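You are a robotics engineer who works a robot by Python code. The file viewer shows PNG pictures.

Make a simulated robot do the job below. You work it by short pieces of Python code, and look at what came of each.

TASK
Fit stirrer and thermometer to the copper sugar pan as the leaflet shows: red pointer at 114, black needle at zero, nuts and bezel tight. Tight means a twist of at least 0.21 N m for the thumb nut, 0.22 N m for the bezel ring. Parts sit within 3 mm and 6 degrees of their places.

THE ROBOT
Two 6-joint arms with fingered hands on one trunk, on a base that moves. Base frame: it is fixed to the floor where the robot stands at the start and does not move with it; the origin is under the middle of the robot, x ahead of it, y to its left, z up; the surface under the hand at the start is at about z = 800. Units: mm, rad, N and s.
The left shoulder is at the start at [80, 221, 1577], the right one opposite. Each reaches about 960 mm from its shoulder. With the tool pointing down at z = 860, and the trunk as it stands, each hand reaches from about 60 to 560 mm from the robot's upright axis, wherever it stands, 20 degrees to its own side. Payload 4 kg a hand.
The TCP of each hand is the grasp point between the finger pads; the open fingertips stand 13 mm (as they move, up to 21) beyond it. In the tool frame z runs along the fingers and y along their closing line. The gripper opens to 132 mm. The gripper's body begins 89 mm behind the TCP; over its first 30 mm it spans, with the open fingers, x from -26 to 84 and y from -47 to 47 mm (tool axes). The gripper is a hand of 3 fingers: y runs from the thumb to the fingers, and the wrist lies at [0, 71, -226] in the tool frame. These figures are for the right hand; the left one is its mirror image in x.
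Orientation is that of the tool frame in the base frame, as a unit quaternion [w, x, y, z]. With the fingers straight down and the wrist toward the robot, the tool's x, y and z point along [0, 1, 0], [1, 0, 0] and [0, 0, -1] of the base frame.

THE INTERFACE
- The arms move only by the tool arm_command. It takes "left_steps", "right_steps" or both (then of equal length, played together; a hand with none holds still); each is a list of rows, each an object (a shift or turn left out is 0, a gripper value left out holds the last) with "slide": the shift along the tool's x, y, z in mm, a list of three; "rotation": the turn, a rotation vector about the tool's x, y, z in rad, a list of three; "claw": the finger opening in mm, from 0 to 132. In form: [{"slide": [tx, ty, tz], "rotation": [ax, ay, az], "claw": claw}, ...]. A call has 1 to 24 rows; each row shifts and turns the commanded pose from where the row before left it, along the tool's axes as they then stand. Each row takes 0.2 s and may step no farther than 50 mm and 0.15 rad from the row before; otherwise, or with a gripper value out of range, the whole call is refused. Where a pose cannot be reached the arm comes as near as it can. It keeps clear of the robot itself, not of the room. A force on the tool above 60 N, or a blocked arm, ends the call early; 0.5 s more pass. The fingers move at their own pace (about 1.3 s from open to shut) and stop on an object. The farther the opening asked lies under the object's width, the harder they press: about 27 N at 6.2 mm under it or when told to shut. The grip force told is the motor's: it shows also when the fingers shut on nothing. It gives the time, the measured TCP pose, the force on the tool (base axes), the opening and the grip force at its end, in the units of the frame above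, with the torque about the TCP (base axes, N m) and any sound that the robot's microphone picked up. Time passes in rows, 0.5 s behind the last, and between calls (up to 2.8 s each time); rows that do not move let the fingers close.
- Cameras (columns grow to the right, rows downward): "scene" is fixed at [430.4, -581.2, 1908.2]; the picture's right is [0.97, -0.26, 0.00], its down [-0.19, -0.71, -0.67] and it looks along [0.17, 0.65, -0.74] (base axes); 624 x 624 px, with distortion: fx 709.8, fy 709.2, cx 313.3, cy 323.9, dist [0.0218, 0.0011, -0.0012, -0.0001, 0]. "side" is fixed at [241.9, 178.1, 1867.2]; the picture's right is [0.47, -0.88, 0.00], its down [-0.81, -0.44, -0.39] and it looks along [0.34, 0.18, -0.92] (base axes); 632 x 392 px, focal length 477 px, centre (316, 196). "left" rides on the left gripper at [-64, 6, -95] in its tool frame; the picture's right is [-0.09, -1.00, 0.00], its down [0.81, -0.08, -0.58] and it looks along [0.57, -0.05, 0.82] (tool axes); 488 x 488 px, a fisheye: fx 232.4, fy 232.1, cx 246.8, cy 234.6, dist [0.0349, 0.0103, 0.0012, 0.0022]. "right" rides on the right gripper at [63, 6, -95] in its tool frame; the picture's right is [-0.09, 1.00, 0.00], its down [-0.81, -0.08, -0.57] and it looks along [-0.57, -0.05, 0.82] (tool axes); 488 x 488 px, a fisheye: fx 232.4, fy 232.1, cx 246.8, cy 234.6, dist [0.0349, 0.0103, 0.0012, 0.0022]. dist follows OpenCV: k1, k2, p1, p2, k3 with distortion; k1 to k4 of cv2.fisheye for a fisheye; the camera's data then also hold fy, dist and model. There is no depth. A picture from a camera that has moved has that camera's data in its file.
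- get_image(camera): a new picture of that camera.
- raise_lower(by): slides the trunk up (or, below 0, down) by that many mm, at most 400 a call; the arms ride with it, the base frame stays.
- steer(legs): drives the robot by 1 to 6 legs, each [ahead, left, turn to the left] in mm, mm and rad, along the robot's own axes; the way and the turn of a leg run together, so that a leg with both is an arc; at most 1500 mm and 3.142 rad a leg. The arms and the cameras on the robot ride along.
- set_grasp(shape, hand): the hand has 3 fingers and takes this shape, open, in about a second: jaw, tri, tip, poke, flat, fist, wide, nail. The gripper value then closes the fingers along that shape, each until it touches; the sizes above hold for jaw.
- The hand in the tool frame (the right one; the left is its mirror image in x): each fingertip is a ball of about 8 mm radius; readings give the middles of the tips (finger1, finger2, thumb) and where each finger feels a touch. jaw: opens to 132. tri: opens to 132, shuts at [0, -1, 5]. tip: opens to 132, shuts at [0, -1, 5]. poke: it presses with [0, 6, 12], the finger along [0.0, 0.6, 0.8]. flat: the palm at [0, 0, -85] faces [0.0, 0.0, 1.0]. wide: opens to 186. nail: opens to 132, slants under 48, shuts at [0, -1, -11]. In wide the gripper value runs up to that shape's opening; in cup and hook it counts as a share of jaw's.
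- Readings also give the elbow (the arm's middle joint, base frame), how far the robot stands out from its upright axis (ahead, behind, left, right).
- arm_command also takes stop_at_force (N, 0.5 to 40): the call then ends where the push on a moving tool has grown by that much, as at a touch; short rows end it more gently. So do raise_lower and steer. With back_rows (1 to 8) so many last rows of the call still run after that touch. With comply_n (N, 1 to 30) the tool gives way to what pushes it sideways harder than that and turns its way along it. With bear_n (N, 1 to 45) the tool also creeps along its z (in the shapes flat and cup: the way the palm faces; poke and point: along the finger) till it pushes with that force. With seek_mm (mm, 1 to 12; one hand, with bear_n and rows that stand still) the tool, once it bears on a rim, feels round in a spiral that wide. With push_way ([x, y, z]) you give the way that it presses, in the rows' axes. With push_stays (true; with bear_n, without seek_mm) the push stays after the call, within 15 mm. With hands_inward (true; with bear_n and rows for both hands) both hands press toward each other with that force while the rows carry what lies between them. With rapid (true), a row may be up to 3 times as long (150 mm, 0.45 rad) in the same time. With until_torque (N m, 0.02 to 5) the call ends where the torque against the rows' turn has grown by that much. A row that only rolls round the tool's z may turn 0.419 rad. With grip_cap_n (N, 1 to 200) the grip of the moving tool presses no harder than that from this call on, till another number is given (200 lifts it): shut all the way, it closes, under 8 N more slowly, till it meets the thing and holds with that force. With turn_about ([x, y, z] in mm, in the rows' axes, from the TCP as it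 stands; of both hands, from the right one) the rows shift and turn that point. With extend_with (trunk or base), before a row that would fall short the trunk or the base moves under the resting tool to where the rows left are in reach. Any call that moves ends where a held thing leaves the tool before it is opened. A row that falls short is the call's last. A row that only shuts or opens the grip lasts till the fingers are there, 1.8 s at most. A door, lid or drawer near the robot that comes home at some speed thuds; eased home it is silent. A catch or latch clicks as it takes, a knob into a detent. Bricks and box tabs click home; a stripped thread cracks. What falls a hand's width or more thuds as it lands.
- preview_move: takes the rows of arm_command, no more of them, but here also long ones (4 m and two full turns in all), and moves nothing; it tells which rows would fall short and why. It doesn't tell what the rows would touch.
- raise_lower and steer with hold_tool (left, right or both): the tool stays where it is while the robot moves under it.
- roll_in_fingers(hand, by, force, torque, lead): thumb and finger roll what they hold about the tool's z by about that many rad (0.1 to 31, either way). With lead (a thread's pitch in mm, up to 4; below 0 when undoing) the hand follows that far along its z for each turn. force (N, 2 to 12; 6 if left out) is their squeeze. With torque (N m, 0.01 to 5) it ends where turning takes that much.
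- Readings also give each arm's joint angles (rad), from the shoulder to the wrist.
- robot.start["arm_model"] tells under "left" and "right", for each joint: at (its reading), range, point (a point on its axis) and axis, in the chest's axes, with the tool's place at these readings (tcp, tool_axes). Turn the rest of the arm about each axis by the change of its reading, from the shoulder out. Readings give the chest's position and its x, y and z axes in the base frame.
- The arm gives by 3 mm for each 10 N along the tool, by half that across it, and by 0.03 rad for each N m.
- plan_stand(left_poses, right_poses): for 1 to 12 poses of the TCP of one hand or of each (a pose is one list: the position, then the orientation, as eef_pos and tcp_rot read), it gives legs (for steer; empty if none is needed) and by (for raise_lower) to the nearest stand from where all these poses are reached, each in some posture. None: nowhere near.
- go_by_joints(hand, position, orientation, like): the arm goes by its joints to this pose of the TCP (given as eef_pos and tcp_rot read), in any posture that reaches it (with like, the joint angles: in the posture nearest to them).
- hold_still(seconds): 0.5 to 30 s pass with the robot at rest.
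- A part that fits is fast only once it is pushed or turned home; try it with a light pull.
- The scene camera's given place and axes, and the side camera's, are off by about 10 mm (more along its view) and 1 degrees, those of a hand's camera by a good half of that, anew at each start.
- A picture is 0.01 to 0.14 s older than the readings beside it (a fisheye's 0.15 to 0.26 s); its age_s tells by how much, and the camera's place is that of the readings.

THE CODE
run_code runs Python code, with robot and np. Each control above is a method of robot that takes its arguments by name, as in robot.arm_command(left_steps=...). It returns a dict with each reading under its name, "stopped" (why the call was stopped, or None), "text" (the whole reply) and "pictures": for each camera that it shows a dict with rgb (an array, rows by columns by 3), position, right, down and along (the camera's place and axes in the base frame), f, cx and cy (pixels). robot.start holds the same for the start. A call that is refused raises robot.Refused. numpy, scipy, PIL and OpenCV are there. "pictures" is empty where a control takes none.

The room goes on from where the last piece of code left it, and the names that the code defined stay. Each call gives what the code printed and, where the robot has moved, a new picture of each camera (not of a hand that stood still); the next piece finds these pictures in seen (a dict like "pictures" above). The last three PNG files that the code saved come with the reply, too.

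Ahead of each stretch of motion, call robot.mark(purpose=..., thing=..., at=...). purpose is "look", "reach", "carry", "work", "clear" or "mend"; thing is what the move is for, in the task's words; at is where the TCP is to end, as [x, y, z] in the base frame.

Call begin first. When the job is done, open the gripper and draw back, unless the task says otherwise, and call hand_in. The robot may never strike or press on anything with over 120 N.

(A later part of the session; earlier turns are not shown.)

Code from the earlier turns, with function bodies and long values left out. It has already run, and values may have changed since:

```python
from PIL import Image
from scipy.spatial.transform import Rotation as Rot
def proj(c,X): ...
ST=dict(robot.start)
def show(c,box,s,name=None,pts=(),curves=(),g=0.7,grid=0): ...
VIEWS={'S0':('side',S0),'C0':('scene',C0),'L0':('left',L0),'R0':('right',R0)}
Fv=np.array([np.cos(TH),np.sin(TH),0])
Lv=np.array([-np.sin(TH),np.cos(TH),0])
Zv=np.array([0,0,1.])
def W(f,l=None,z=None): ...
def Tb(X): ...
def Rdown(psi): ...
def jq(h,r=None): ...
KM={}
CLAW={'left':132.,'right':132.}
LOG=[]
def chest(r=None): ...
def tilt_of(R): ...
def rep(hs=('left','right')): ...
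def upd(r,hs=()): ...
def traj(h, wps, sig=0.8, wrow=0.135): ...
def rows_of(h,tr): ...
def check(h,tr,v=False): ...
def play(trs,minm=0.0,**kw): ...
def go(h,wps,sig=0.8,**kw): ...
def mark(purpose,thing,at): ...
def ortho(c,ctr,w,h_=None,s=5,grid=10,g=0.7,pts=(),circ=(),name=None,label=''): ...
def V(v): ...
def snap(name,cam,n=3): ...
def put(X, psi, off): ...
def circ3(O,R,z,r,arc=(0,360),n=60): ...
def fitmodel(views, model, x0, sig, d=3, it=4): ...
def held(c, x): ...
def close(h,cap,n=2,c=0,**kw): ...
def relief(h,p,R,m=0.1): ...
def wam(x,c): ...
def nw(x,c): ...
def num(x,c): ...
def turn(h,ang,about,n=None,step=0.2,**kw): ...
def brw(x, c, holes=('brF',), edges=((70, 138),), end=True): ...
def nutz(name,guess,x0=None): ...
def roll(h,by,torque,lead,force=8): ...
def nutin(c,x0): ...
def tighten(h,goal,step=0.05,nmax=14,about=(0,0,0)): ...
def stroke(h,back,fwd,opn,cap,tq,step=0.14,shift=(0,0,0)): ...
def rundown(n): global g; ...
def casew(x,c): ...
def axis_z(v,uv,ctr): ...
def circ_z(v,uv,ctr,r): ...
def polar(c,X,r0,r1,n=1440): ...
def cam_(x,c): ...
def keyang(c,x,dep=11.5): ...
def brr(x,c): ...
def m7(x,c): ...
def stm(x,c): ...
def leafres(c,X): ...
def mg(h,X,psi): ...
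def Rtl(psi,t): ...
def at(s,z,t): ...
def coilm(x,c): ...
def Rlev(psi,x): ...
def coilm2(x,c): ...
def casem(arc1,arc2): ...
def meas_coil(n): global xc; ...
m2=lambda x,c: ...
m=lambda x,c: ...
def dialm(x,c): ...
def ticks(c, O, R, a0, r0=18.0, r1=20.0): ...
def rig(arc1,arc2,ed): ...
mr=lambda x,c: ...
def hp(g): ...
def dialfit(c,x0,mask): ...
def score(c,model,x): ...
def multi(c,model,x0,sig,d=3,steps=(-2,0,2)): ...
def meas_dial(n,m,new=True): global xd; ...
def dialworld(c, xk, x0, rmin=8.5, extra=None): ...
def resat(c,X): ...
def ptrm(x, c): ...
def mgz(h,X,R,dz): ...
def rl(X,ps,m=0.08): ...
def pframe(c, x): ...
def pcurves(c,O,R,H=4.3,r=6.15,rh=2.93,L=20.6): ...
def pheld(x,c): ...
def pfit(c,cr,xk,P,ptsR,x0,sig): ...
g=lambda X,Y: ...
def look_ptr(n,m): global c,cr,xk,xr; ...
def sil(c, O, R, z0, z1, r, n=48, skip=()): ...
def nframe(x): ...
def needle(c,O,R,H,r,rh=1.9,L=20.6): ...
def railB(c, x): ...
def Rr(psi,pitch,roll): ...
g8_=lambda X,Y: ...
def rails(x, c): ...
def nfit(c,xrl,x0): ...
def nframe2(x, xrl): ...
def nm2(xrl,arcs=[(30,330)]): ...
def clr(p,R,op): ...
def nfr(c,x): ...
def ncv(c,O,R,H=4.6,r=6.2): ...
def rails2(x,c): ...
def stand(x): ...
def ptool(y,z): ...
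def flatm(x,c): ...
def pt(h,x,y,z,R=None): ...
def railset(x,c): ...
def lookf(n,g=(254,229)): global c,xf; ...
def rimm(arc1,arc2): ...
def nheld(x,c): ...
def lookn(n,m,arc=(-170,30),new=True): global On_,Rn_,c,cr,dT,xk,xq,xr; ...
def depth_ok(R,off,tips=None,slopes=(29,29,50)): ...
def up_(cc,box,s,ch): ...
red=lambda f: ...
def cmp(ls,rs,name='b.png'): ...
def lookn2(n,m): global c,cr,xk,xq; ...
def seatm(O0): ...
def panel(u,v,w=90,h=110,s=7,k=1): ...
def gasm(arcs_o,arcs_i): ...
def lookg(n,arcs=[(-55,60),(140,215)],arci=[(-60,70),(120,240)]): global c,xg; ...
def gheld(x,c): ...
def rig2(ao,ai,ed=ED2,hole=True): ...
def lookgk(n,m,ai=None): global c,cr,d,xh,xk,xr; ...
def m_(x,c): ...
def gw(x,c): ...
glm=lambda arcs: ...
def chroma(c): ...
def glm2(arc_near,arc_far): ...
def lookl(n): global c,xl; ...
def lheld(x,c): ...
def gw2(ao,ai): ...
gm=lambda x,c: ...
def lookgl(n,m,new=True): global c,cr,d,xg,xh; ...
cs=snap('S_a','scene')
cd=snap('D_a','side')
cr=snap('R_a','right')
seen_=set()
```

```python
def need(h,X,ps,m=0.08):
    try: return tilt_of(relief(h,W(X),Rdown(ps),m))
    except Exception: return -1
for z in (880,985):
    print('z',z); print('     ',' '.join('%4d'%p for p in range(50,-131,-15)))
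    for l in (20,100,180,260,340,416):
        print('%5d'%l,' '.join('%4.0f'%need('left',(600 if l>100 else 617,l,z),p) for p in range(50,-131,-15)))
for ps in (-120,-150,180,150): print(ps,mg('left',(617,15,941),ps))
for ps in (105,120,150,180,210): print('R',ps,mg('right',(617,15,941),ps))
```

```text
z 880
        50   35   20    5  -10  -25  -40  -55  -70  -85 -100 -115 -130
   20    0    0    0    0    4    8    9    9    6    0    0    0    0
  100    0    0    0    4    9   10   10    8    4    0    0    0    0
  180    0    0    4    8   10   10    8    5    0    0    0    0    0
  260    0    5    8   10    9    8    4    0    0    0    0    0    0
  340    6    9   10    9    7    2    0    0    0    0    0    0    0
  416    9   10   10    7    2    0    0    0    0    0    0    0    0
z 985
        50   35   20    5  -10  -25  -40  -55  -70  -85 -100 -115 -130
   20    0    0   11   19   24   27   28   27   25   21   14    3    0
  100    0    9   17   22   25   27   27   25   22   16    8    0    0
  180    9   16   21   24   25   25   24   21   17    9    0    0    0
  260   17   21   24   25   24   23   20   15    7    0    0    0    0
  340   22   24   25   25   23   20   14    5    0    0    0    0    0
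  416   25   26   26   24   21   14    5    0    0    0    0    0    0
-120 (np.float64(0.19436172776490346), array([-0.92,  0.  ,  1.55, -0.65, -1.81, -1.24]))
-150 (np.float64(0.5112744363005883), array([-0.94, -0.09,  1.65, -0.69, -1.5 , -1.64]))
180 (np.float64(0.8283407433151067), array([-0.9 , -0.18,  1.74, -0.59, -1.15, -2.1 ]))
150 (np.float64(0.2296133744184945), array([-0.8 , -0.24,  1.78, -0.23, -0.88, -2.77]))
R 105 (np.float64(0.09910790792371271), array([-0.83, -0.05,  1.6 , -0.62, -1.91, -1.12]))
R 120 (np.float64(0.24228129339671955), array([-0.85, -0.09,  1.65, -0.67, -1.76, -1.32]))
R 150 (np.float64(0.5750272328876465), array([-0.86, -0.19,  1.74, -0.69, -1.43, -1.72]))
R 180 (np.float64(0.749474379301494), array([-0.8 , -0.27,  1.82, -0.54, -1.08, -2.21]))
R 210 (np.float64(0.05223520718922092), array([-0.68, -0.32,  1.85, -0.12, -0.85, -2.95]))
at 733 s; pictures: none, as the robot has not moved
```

```python
PB=-113
wps=[rl((618,30,998),42,0.12)+(14,), rl((604,100,1000),15,0.12)+(30,), rl((596,180,990),-15,0.12)+(30,), rl((591,260,968),-45,0.12)+(30,), rl((589,340,935),-75,0.12)+(30,), rl((589,400,895),-100,0.12)+(30,), (W((589,416.5,872)),Rdown(PB),20)]
tr=traj('left',wps); print(len(tr),check('left',tr,True))
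print(robot.preview_move(left_steps=rows_of('left',tr)[:24])['text'])
```

```text
[621.  24. 967.] 49 0 0.27 [-0.52 -0.06  1.69  0.7  -1.73  1.47]
[620.  26. 975.] 47 0 0.23 [-0.52 -0.06  1.71  0.7  -1.78  1.46]
[619.  29. 987.] 44 0 0.17 [-0.51 -0.06  1.75  0.7  -1.84  1.43]
[617.  37. 996.] 40 2 0.12 [-0.51 -0.08  1.8   0.68 -1.88  1.36]
[614.  51. 998.] 34 7 0.10 [-0.49 -0.13  1.86  0.64 -1.91  1.22]
[611.  66. 999.] 29 12 0.10 [-0.46 -0.2   1.93  0.59 -1.91  1.05]
[608.  82. 999.] 23 17 0.10 [-0.42 -0.26  1.98  0.54 -1.9   0.87]
[605.  98. 999.] 18 21 0.11 [-0.38 -0.32  2.02  0.49 -1.9   0.68]
[602. 116. 998.] 11 23 0.09 [-0.35 -0.35  2.05  0.4  -1.91  0.52]
[600. 136. 996.] 4 24 0.08 [-0.33 -0.38  2.07  0.29 -1.93  0.37]
[598. 155. 993.] -4 25 0.09 [-0.32 -0.41  2.09  0.18 -1.92  0.22]
[597. 175. 990.] -12 26 0.10 [-0.3  -0.44  2.1   0.07 -1.91  0.07]
[595. 194. 986.] -21 25 0.09 [-0.27 -0.44  2.09 -0.04 -1.91 -0.07]
[594. 213. 981.] -29 23 0.08 [-0.25 -0.44  2.08 -0.15 -1.93 -0.22]
[593. 232. 976.] -36 20 0.08 [-0.24 -0.43  2.06 -0.27 -1.92 -0.36]
[592. 251. 970.] -43 18 0.10 [-0.22 -0.43  2.03 -0.37 -1.9  -0.5 ]
[591. 269. 964.] -50 16 0.14 [-0.17 -0.42  2.01 -0.46 -1.87 -0.67]
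[590. 287. 957.] -56 12 0.18 [-0.11 -0.41  1.97 -0.53 -1.83 -0.86]
[590. 305. 949.] -62 8 0.23 [-0.04 -0.38  1.93 -0.58 -1.78 -1.05]
[589. 324. 942.] -69 4 0.29 [ 0.01 -0.36  1.89 -0.64 -1.72 -1.22]
[589. 342. 933.] -76 1 0.38 [ 0.07 -0.35  1.85 -0.68 -1.62 -1.37]
[589. 361. 921.] -84 0 0.53 [ 0.13 -0.35  1.82 -0.7  -1.48 -1.51]
[589. 379. 909.] -91 0 0.70 [ 0.22 -0.36  1.78 -0.7  -1.31 -1.65]
[589. 396. 896.] -99 0 0.79 [ 0.3  -0.36  1.75 -0.69 -1.14 -1.81]
[589. 408. 883.] -107 0 0.79 [ 0.37 -0.36  1.71 -0.66 -0.99 -1.95]
[589. 415. 875.] -112 0 0.79 [ 0.41 -0.36  1.68 -0.63 -0.89 -2.06]
[589. 416. 872.] -113 0 0.79 [ 0.43 -0.36  1.67 -0.61 -0.87 -2.09]
27 0.07991291410029766
every row is in reach
left fingertips at the last pose, as now bent (base frame): [[392.0, 555.0, 907.0], [415.0, 560.0, 907.0], [389.0, 621.0, 908.0]]
at 733 s; pictures: scene, side
```

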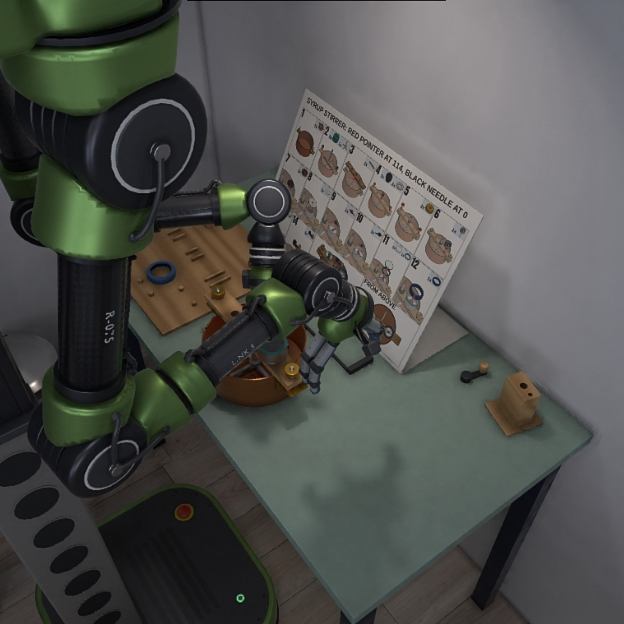

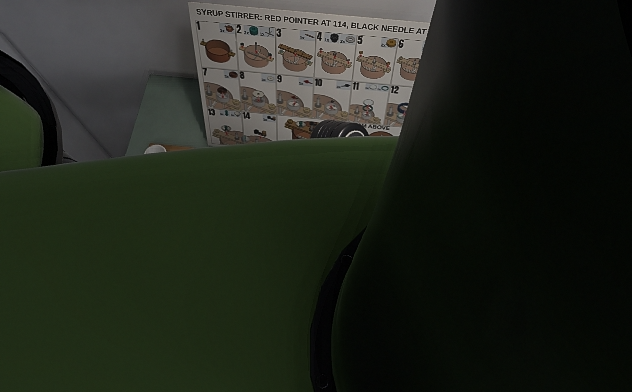

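```python
mark('reach','bezel ring',W((589,416.5,825)))
r=play({'left':tr})
if not r['stopped']:
    r=upd(robot.set_grasp(shape='jaw',hand='left')); CLAW['left']=132; rep(('left',))
c=snap('L140','left'); show(c,(0,0,488,488),2.5,'a.png')
ortho(c,(589,416.5,822.5),130,130,8,name='b.png',circ=[(589,416.5,32),(589,416.5,23.6)])
```

```text
left T [588.  418.6 871.8] psi -112.8 tilt 0.2 d_cmd [-1.   2.1 -0.2] 0.3 deg F [-0.1 -0.1  0. ] Tq [-0.03  0.01 -0.01] gap 47.9 grip 0.0
left T [587.6 418.6 871.5] psi -112.6 tilt 0.2 d_cmd [-1.4  2.1 -0.5] 0.5 deg F [-0.2  0.1 -0.6] Tq [ 0.01 -0.02  0.  ] gap 128.0 grip 0.1
at 740 s; pictures: scene, left, side, a.png, b.png
```

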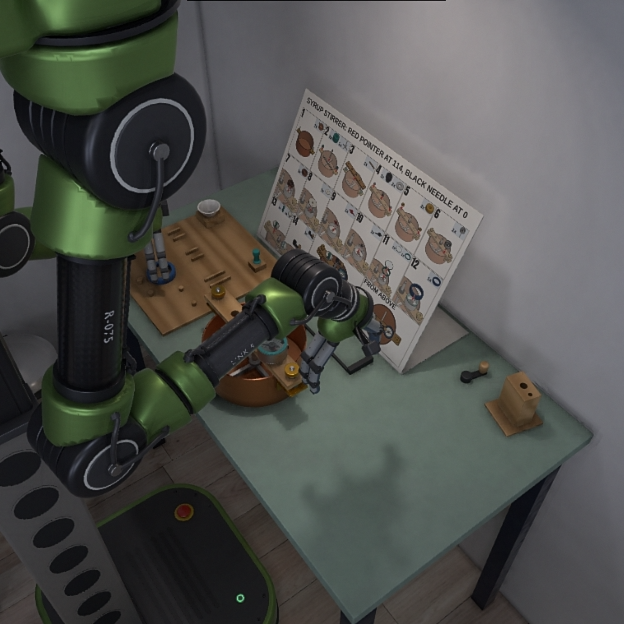

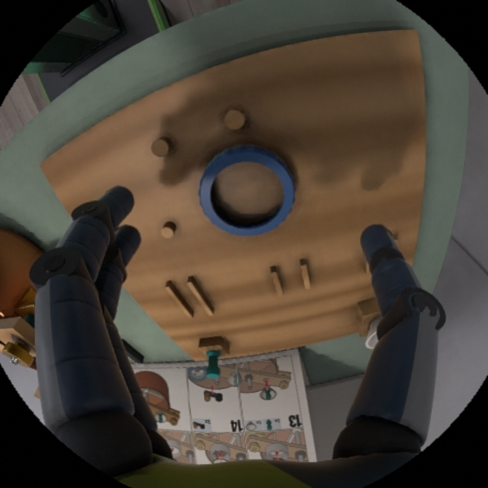

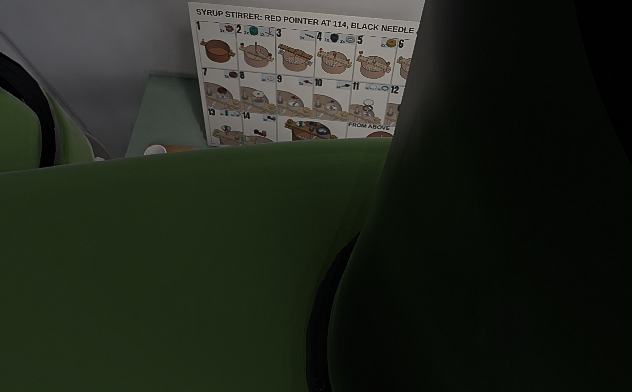

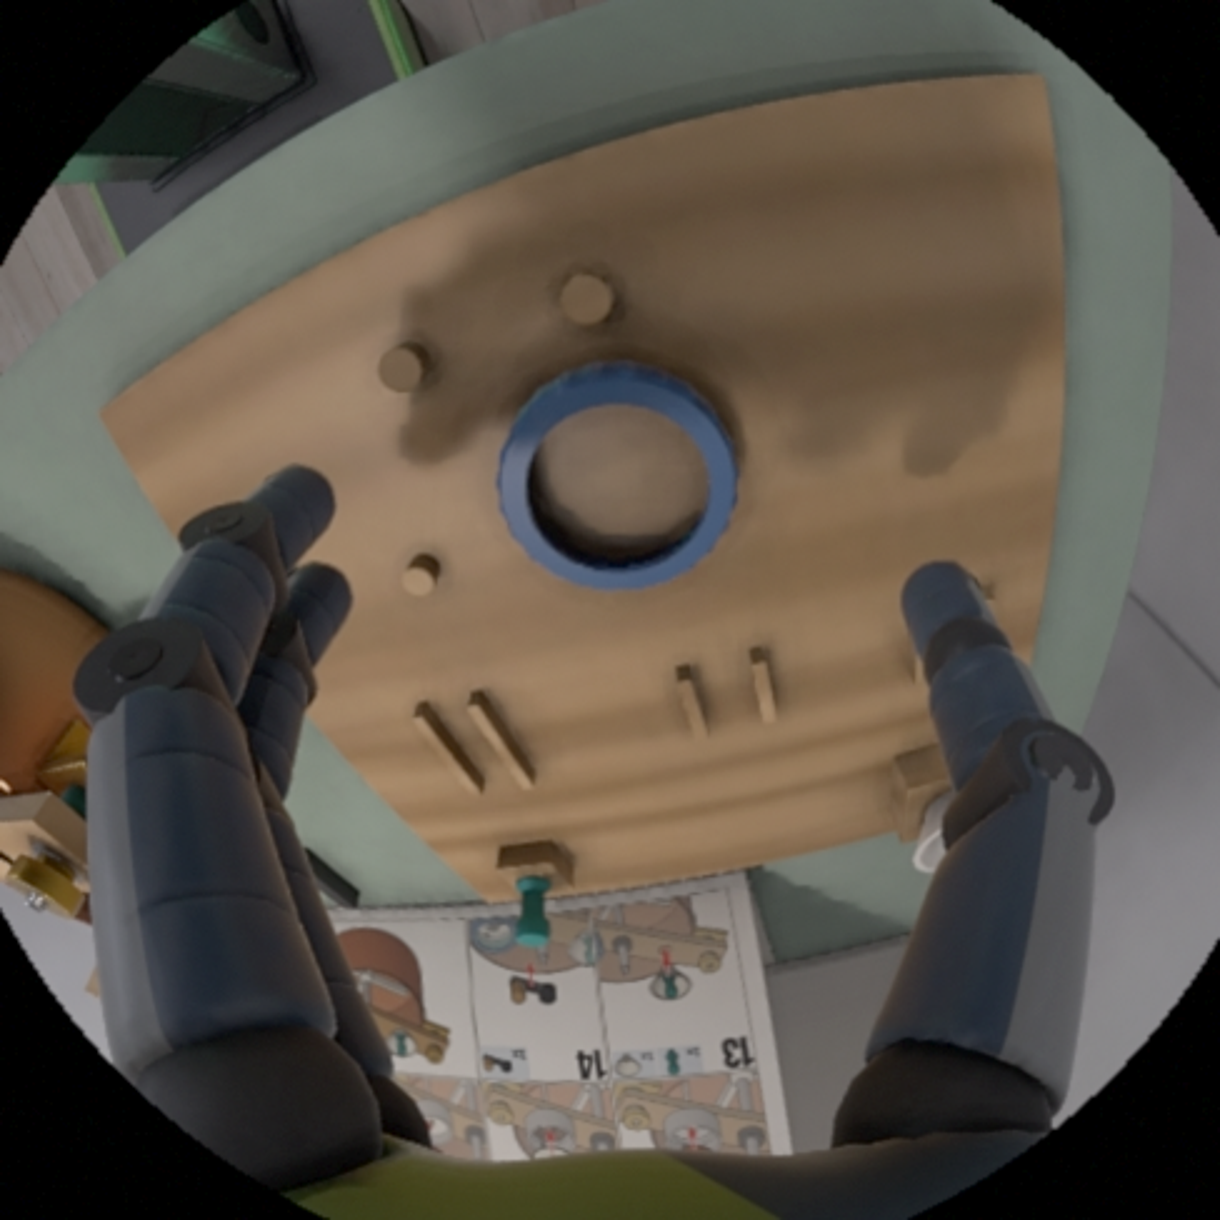

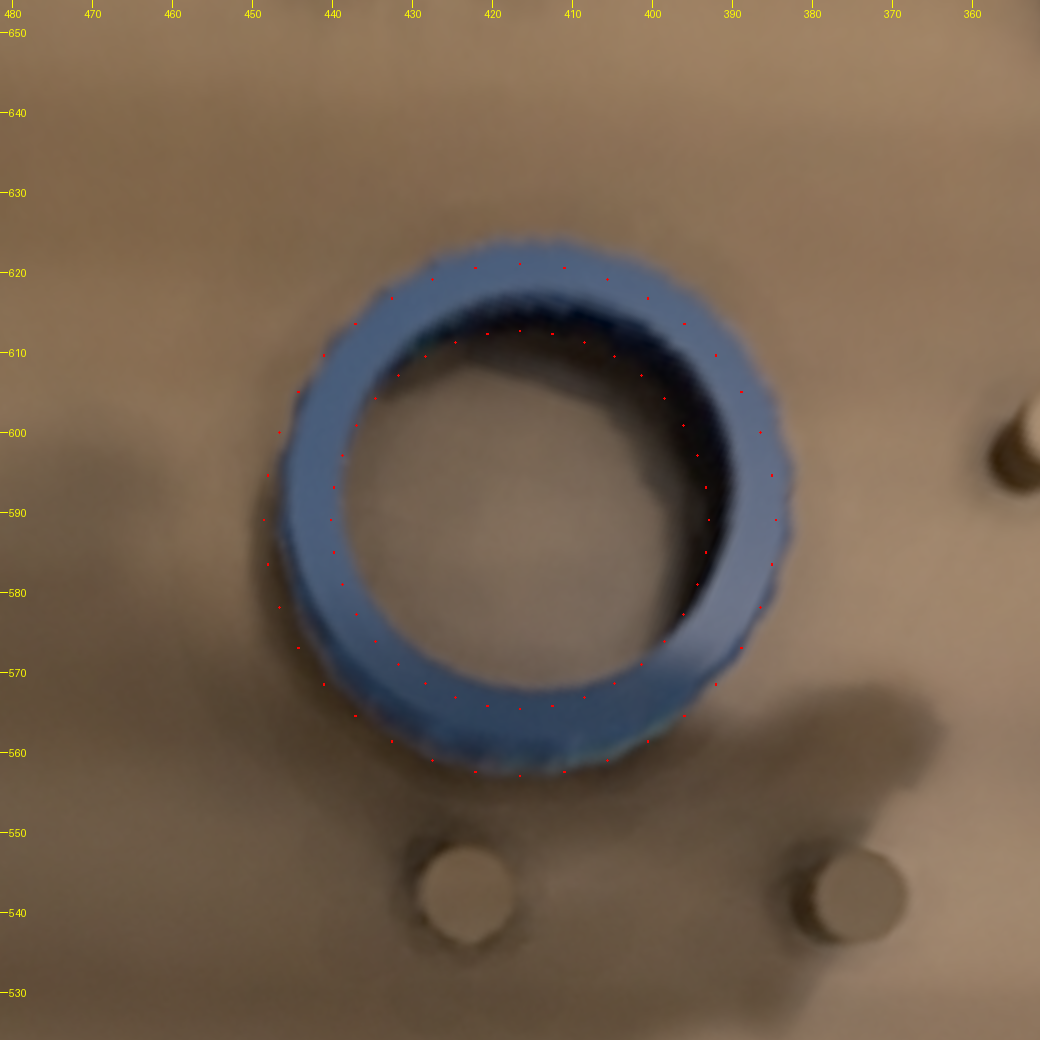

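```python
X=W((590,416,820)); cand=[]
for n,(cam,c) in VIEWS.items():
    if cam!='left': continue
    c=V(n); d=X-c['position']; uv=proj(c,X[None])[0]
    if np.linalg.norm(d)<260 and 60<uv[0]<430 and 40<uv[1]<420: cand.append((n,round(np.linalg.norm(d)),Tb(c['position']).round(0).tolist(),uv.round(0).tolist()))
for x in cand: print(x)
```

```text
('L2', 258, [631.0, 486.0, 1065.0], [168.0, 68.0])
('L10', 203, [549.0, 377.0, 1015.0], [317.0, 99.0])
('L11', 203, [549.0, 377.0, 1015.0], [316.0, 99.0])
('L12', 203, [549.0, 377.0, 1015.0], [316.0, 99.0])
('L13', 203, [549.0, 377.0, 1015.0], [316.0, 99.0])
('L29', 163, [492.0, 502.0, 918.0], [115.0, 272.0])
('L46', 123, [613.0, 428.0, 940.0], [195.0, 75.0])
('L47', 98, [611.0, 428.0, 915.0], [185.0, 74.0])
('L68', 219, [764.0, 328.0, 920.0], [356.0, 325.0])
('L69', 210, [765.0, 329.0, 898.0], [365.0, 346.0])
('L70', 222, [765.0, 329.0, 926.0], [354.0, 319.0])
('L89', 185, [698.0, 530.0, 918.0], [135.0, 257.0])
('L90', 185, [698.0, 530.0, 918.0], [135.0, 257.0])
('L91', 175, [697.0, 540.0, 882.0], [136.0, 297.0])
('L92', 172, [698.0, 536.0, 879.0], [132.0, 300.0])
('L93', 171, [697.0, 536.0, 878.0], [132.0, 300.0])
('L94', 190, [724.0, 525.0, 901.0], [107.0, 347.0])
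('L95', 203, [732.0, 519.0, 923.0], [122.0, 310.0])
('L96', 176, [700.0, 525.0, 903.0], [120.0, 319.0])
('L98', 186, [721.0, 520.0, 902.0], [69.0, 305.0])
('L99', 191, [729.0, 521.0, 899.0], [91.0, 326.0])
('L100', 191, [729.0, 521.0, 898.0], [91.0, 327.0])
('L101', 190, [731.0, 517.0, 898.0], [100.0, 330.0])
('L102', 190, [731.0, 517.0, 898.0], [100.0, 330.0])
('L103', 193, [732.0, 517.0, 903.0], [102.0, 325.0])
('L104', 193, [734.0, 518.0, 900.0], [100.0, 330.0])
('L105', 197, [737.0, 520.0, 900.0], [98.0, 332.0])
('L106', 197, [737.0, 520.0, 900.0], [98.0, 332.0])
('L107', 199, [737.0, 520.0, 906.0], [101.0, 325.0])
('L129', 169, [668.0, 529.0, 919.0], [338.0, 293.0])
('L130', 161, [668.0, 529.0, 904.0], [343.0, 309.0])
('L131', 158, [668.0, 527.0, 901.0], [343.0, 313.0])
('L132', 155, [668.0, 527.0, 896.0], [345.0, 319.0])
('L133', 155, [668.0, 527.0, 897.0], [345.0, 318.0])
('L134', 169, [668.0, 527.0, 921.0], [334.0, 290.0])
('L140', 156, [529.0, 435.0, 962.0], [248.0, 191.0])
at 740 s; pictures: none, as the robot has not moved
```

```python
ims=[]
for n in ('L140','L29','L91','L132','L69','L47'):
    c=V(n); u,v=proj(c,W((591,415,818))[None])[0]; s=62 if n!='L47' else 95
    ims.append(show(c,(u-s,v-s,u+s,v+s),310/s,g=0.55))
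im=Image.new('RGB',(1860,1240))
for i,a in enumerate(ims): im.paste(a,((i%3)*620,(i//3)*620))
im.save('a.png')
```

```text
at 740 s; pictures: a.png
```

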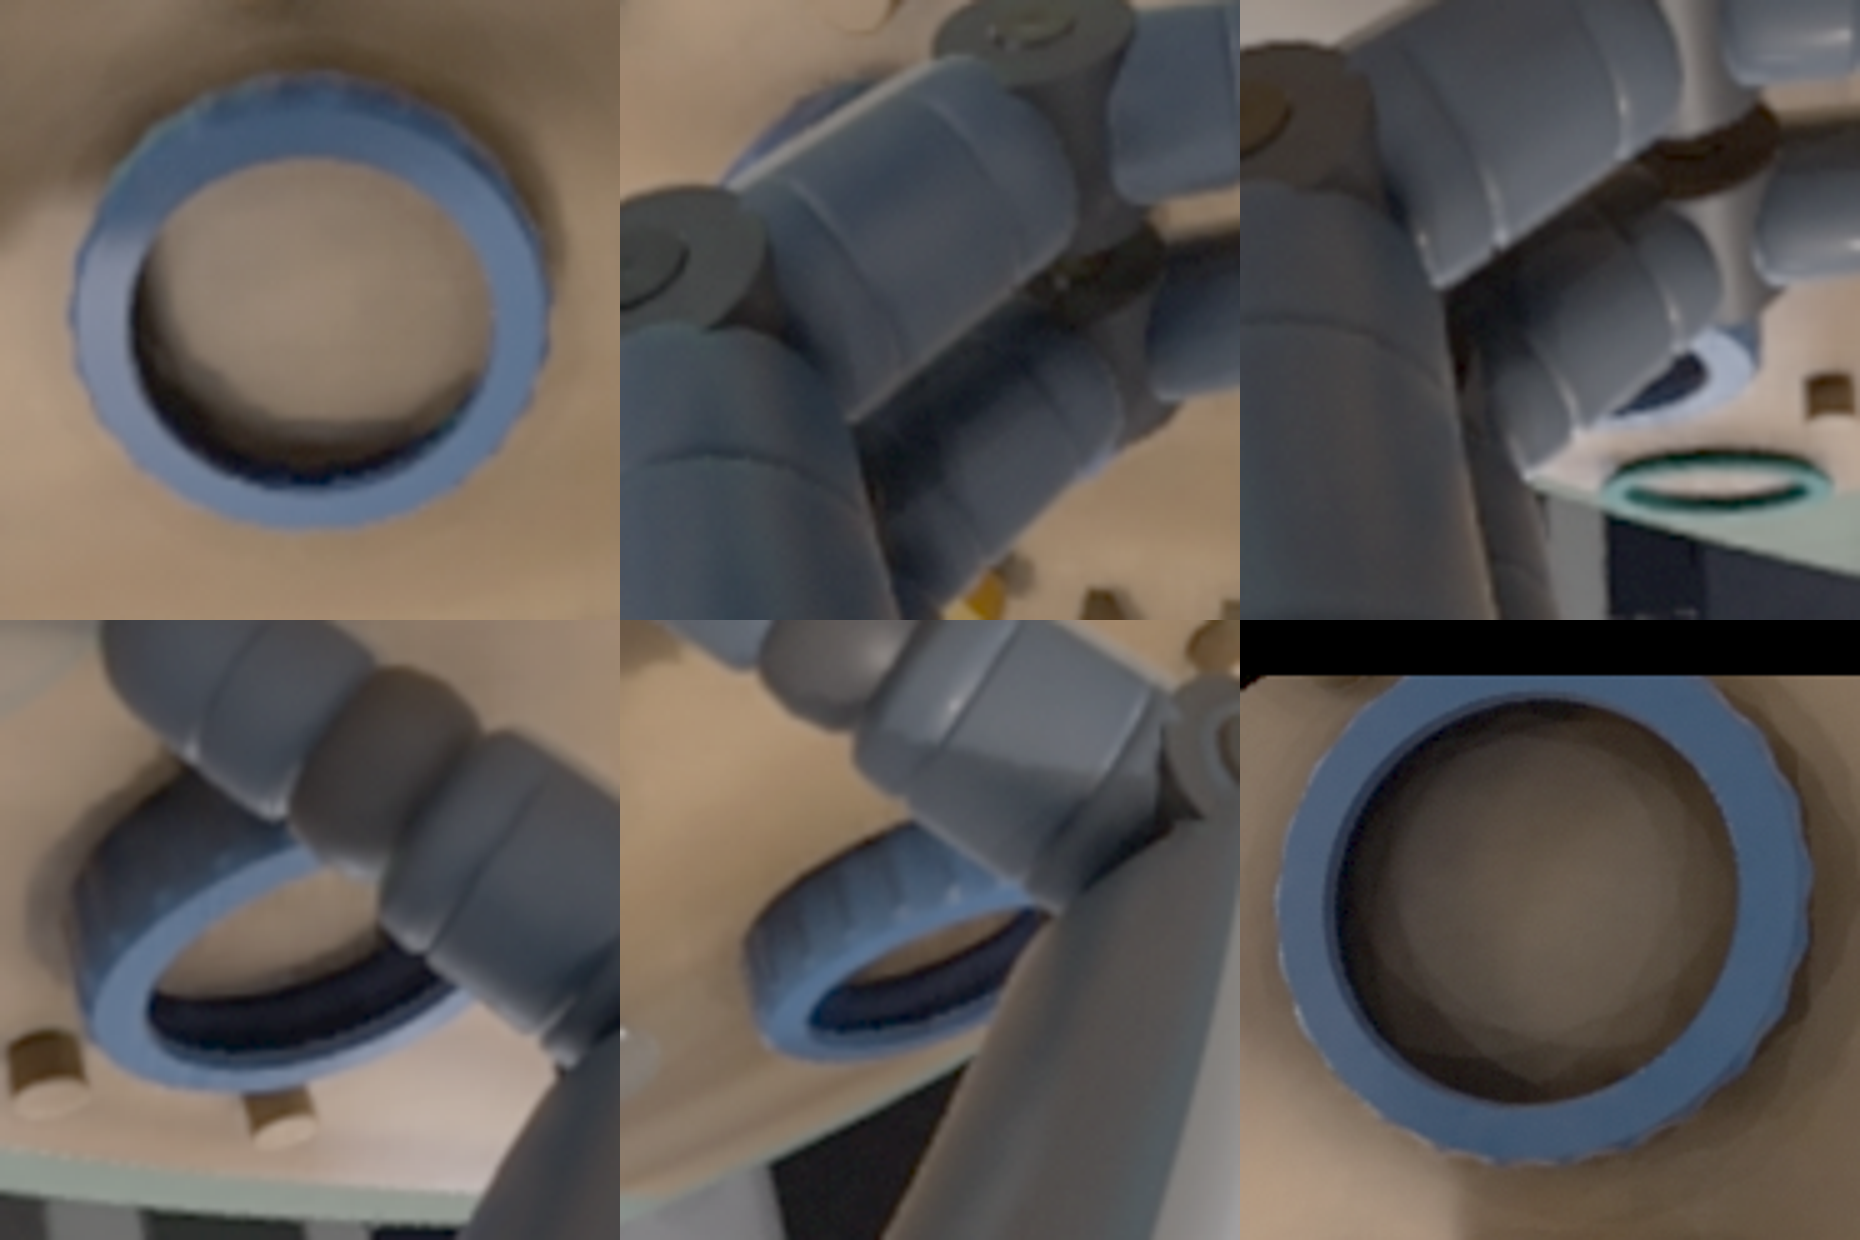

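```python
RTm=np.stack([Fv,Lv,Zv],1)
def bm(x,c): return [circ3(W(x[:3]),RTm,0,x[3],(0,354),60)]
for vs in (['L140','L46','L47'],['L140','L47'],['L140','L10','L2']):
    x,sd,cv=fitmodel([V(n) for n in vs],bm,[590.5,415,825,24],[3,3,4,1.5],d=5,it=5); print(vs,x.round(2),sd.round(2))
for n in ('L140','L46','L47','L10','L2'):
    for z in (822.5,826):
        x,sd,cv=fitmodel([V(n)],bm,[591,415,z,24],[3,3,.01,1.5],d=5,it=5); print(n,z,x.round(2))
x,sd,cv=fitmodel([V(n) for n in ['L140','L46','L47']],bm,[590.5,415,825,24],[3,3,4,1.5],d=5,it=5)
ims=[]
for n in ('L140','L129','L46','L132','L69','L47'):
    c=V(n); u,v=proj(c,W((591,415,818))[None])[0]; s=62 if n not in('L47','L46') else 95
    cv=[proj(c,circ3(W(x[:3]),RTm,z,r,(0,354),60)[0]) for z,r in((0,x[3]),(0,31),(809-x[2],32))]
    ims.append(show(c,(u-s,v-s,u+s,v+s),310/s,g=0.55,curves=cv))
im=Image.new('RGB',(1860,1240))
for i,a in enumerate(ims): im.paste(a,((i%3)*620,(i//3)*620))
im.save('a.png')
```

```text
['L140', 'L46', 'L47'] [589.01 416.73 828.87  22.5 ] [0.04 0.04 0.15 0.04]
['L140', 'L47'] [588.92 416.72 828.96  22.45] [0.04 0.04 0.15 0.04]
['L140', 'L10', 'L2'] [588.94 416.85 822.64  23.68] [0.09 0.07 0.22 0.06]
L140 822.5 [592.29 414.47 822.5   24.46]
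L140 826 [590.69 414.99 826.    23.86]
L46 822.5 [587.91 416.26 822.5   23.83]
L46 826 [588.65 416.61 826.    23.12]
L47 822.5 [587.25 415.9  822.5   24.11]
L47 826 [588.15 416.38 826.    23.2 ]
L10 822.5 [587.86 417.23 822.5   23.67]
L10 826 [587.14 416.5  826.    23.23]
L2 822.5 [589.3  416.8  822.5   23.57]
L2 826 [589.9  417.79 826.    23.22]
at 740 s; pictures: a.png
```

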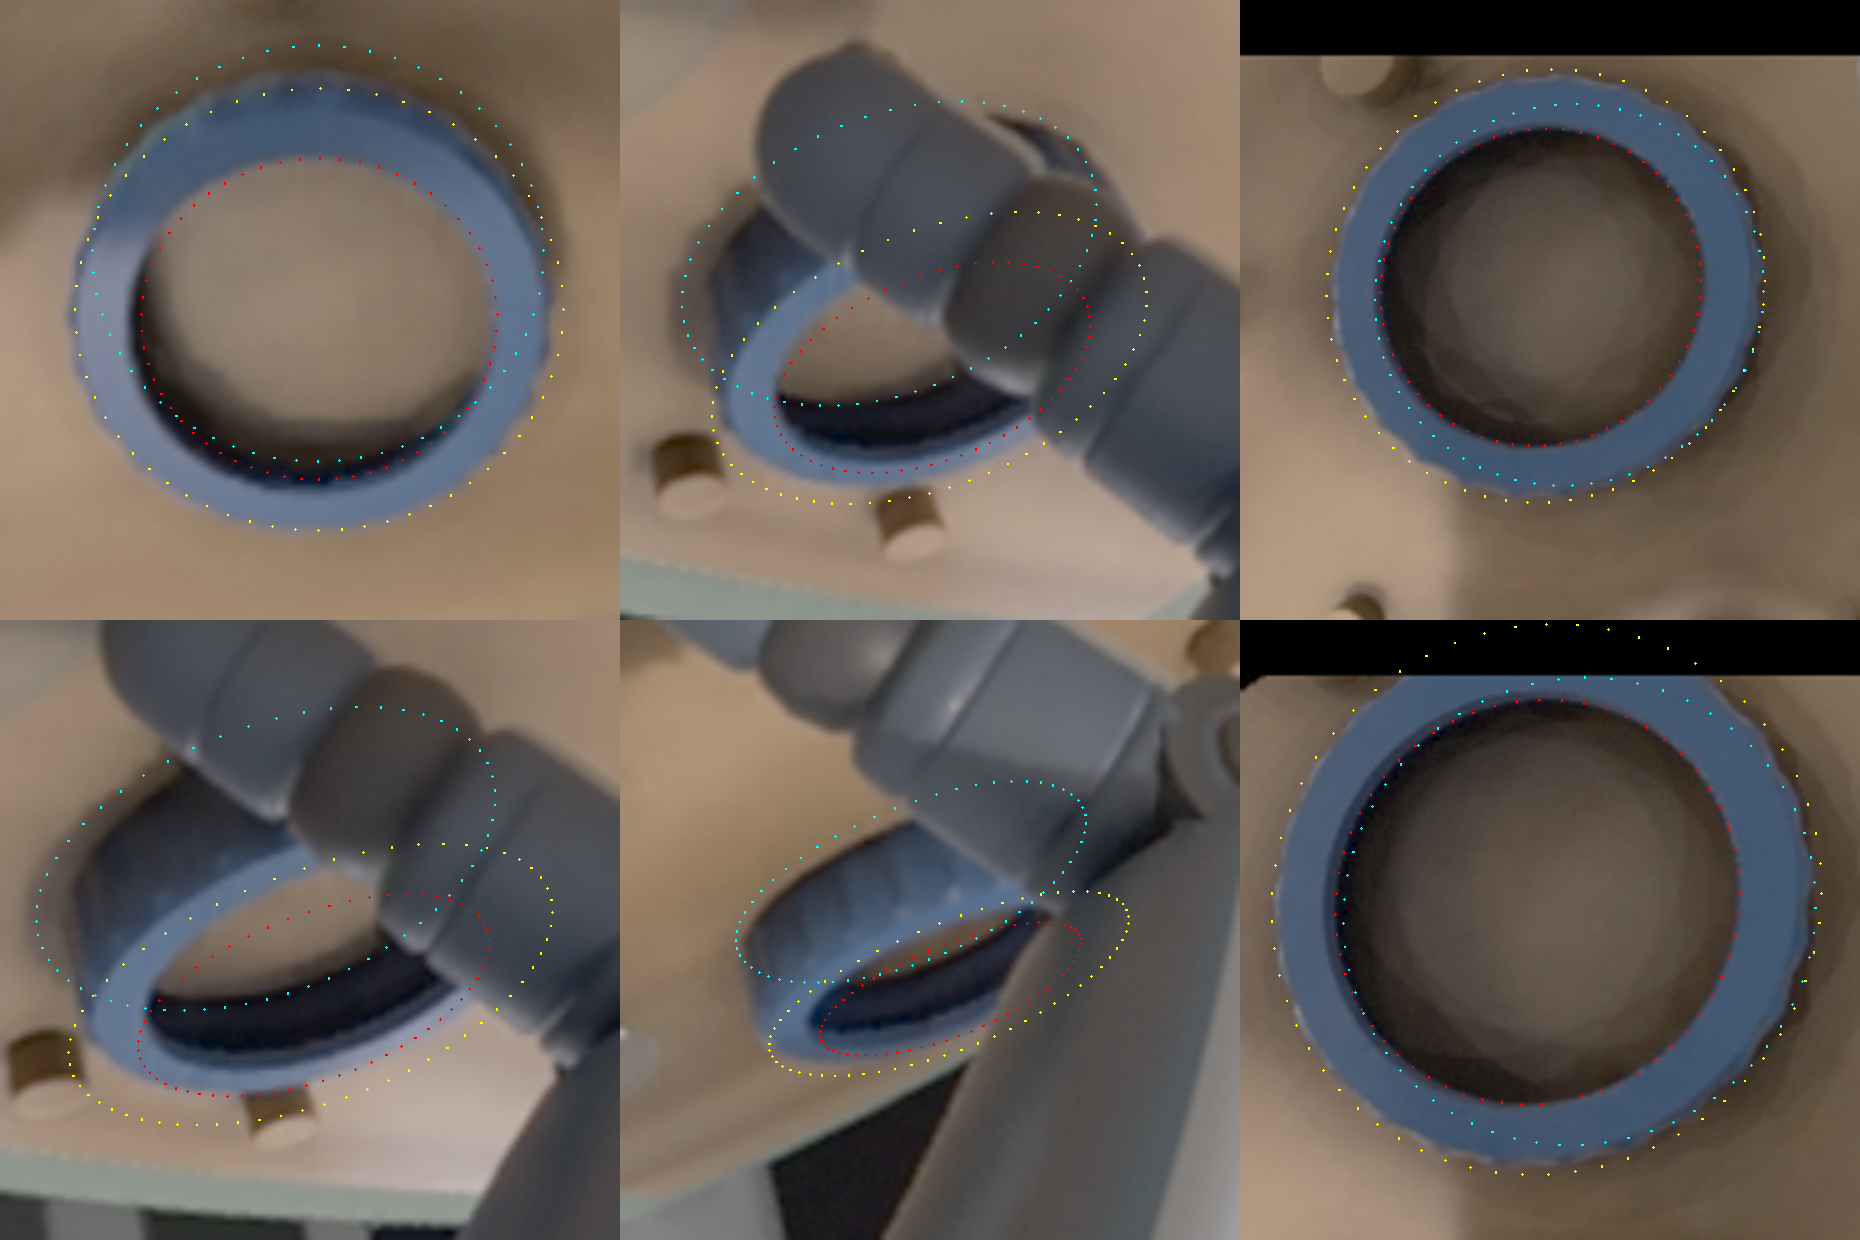

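```python
R=Rdown(PB); XB=np.array([591.6,414.7])
p1,_=put((*XB,850),R,(0,0.4,0)); p2,_=put((*XB,833),R,(0,0.4,0)); p3,_=put((*XB,824.8),R,(0,0.4,0))
r=go('left',[(p1,R,8,84),(p2,R,6,76)])
if not r['stopped']: r=go('left',[(p3,R,4,76)],sig=0,stop_at_force=3)
c=snap('L141','left'); show(c,(0,0,488,488),2.5,'a.png')
x,sd,cv=fitmodel([c],bm,[591.6,414.7,823.5,24.2],[3,3,2,.3],d=5,it=5); print(x.round(2))
ortho(c,(*XB,823.5),110,110,9,name='b.png',circ=[(*XB,31.5),(*XB,24.2)])
```

```text
left T [591.  416.6 832.8] psi -113.0 tilt 0.1 d_cmd [-0.7  1.6 -0.2] 0.1 deg F [ 0.7 -0.6 -0.4] Tq [ 0.03 -0.01 -0.03] gap 74.3 grip 0.0
left T [590.  417.5 825.3] psi -113.0 tilt 0.1 d_cmd [-1.7  2.4  0.5] 0.1 deg F [-0.7 -0.8  1.5] Tq [-0.   -0.01 -0.01] gap 74.8 grip 0.1
[591.17 415.81 823.82  24.25]
at 743 s; pictures: scene, left, side, a.png, b.png
```

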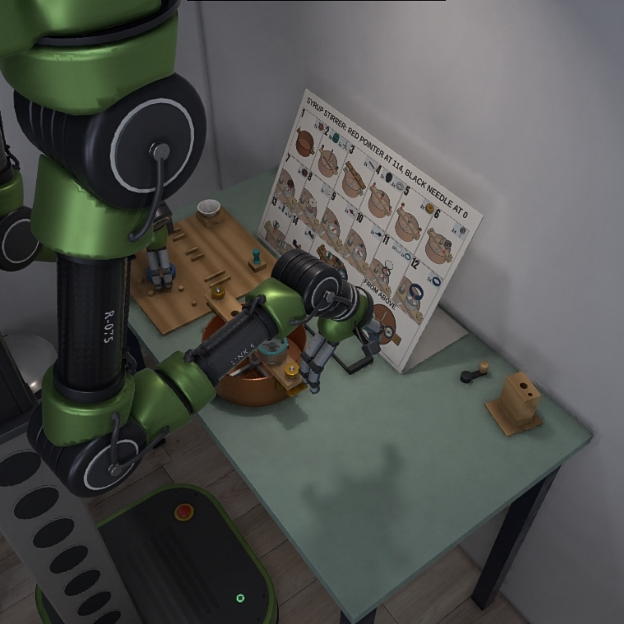

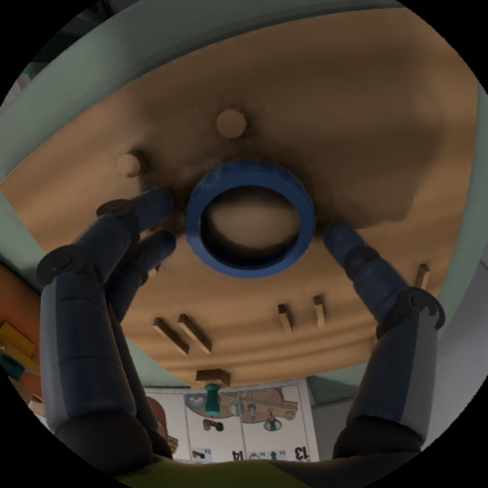

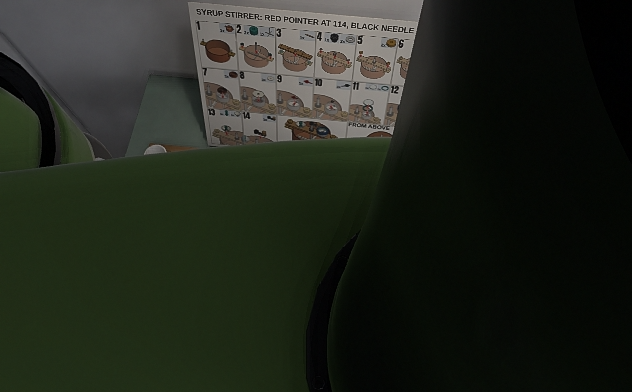

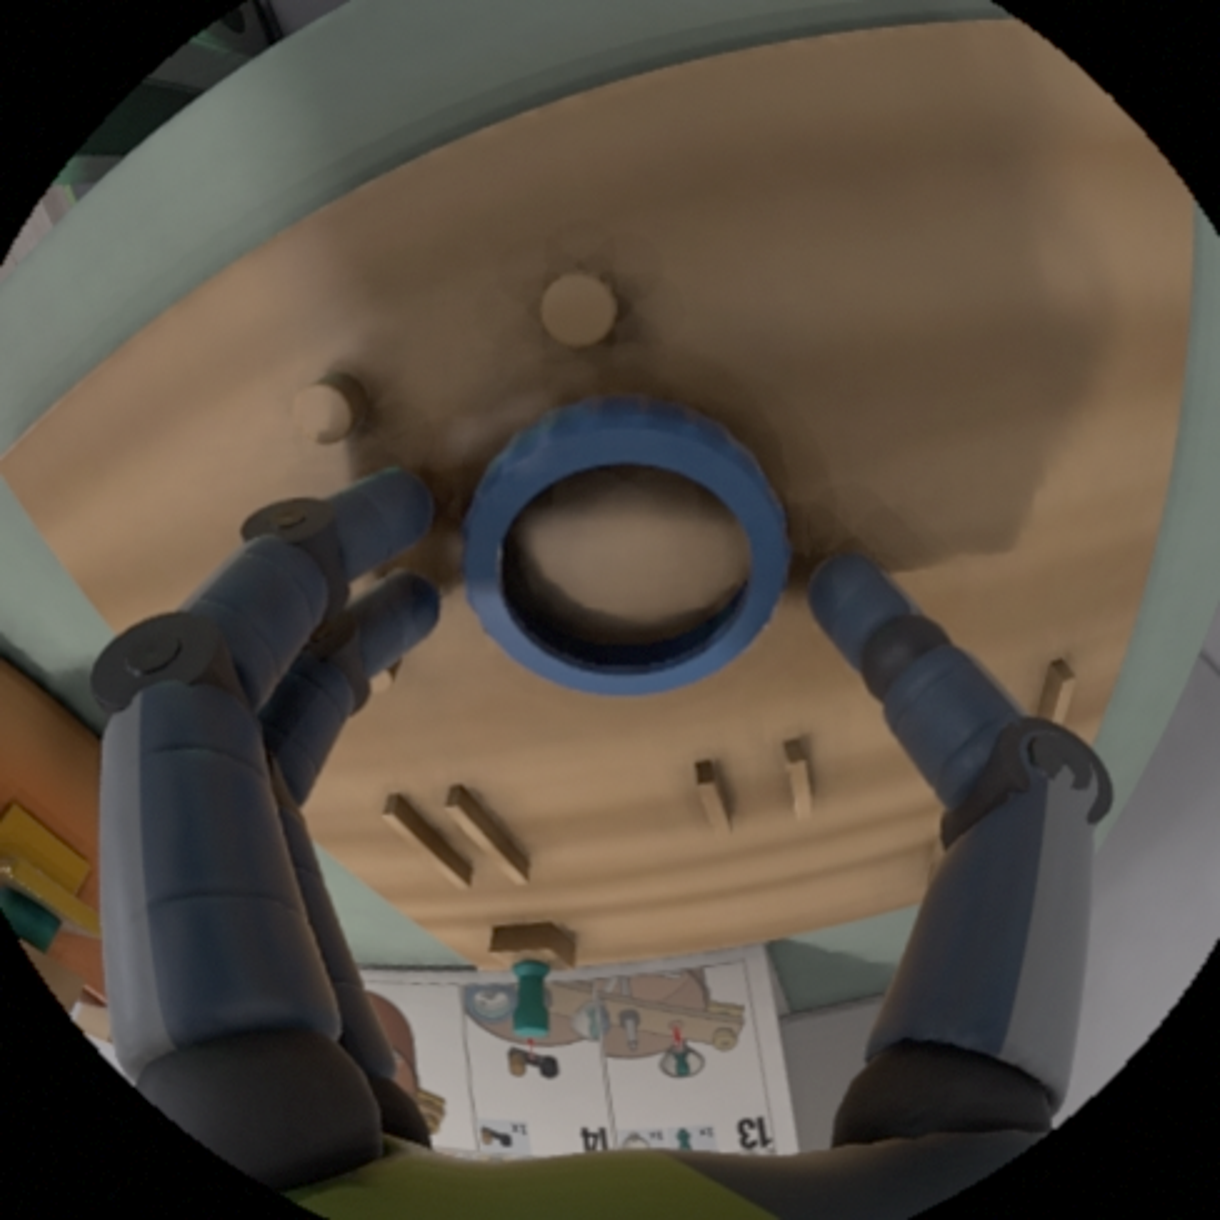

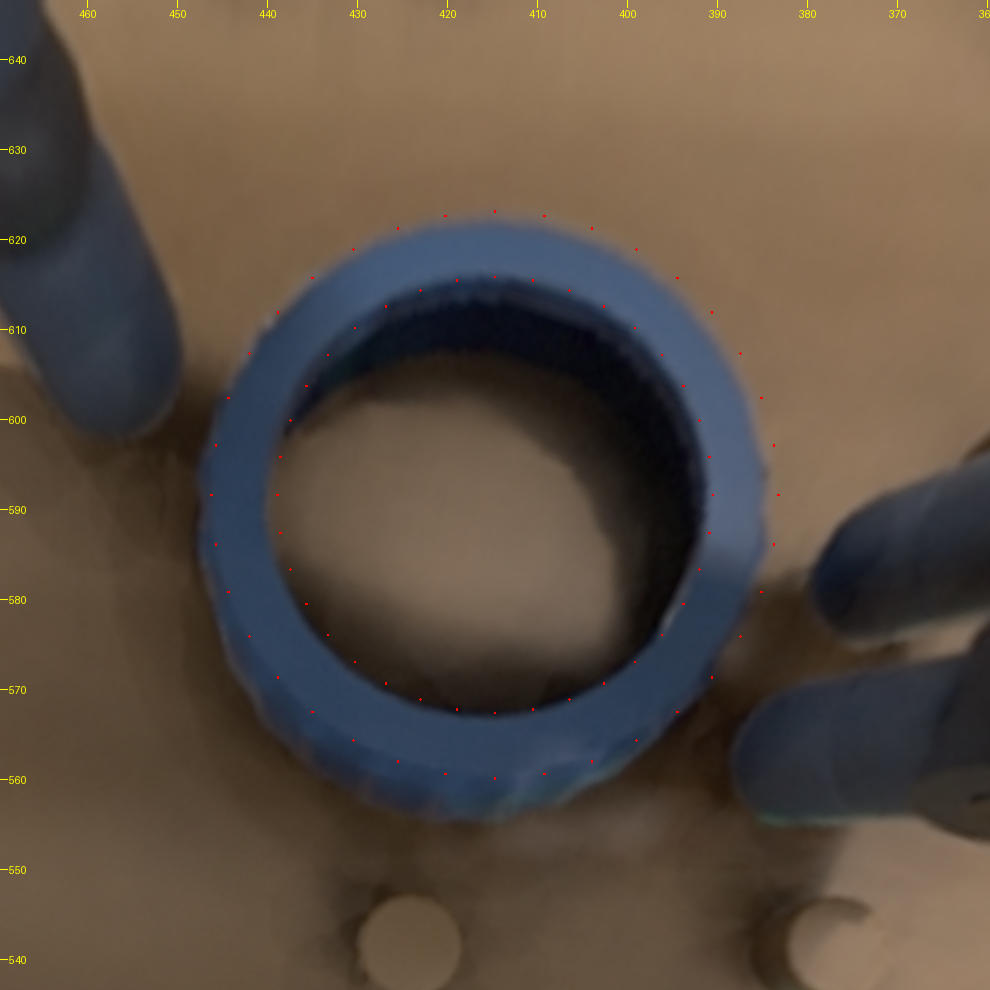

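```python
r=close('left',12,2)
c=snap('L142','left'); show(c,(90,110,410,340),5,'a.png')
def bh(x,c):
    O,R=held(c,x); return [circ3(O,R,0,24.25,(0,354),60)]
x,sd,cv=fitmodel([c],bh,[0,0,1,0,0],[3,3,1,2,2],d=5,it=5); print(x.round(2),sd.round(2))
```

```text
left T [590.  417.6 825.2] psi -113.0 tilt 0.1 d_cmd [-1.8  2.5  0.4] 0.1 deg F [-0.1 -0.7  0.2] Tq [-0.03  0.02 -0.05] gap 55.9 grip 11.9
[[-12.2, 37.0, 4.5], [12.2, 36.0, 4.5], [-0.2, -35.6, 4.3]] [[-10.4, 30.2, 4.7], [9.6, 30.9, 4.3], [-0.7, -31.3, 3.9]]
[-0.5   0.97  0.73  0.71  0.33] [0.18 0.07 0.29 0.39 0.42]
at 745 s; pictures: scene, left, side, a.png
```

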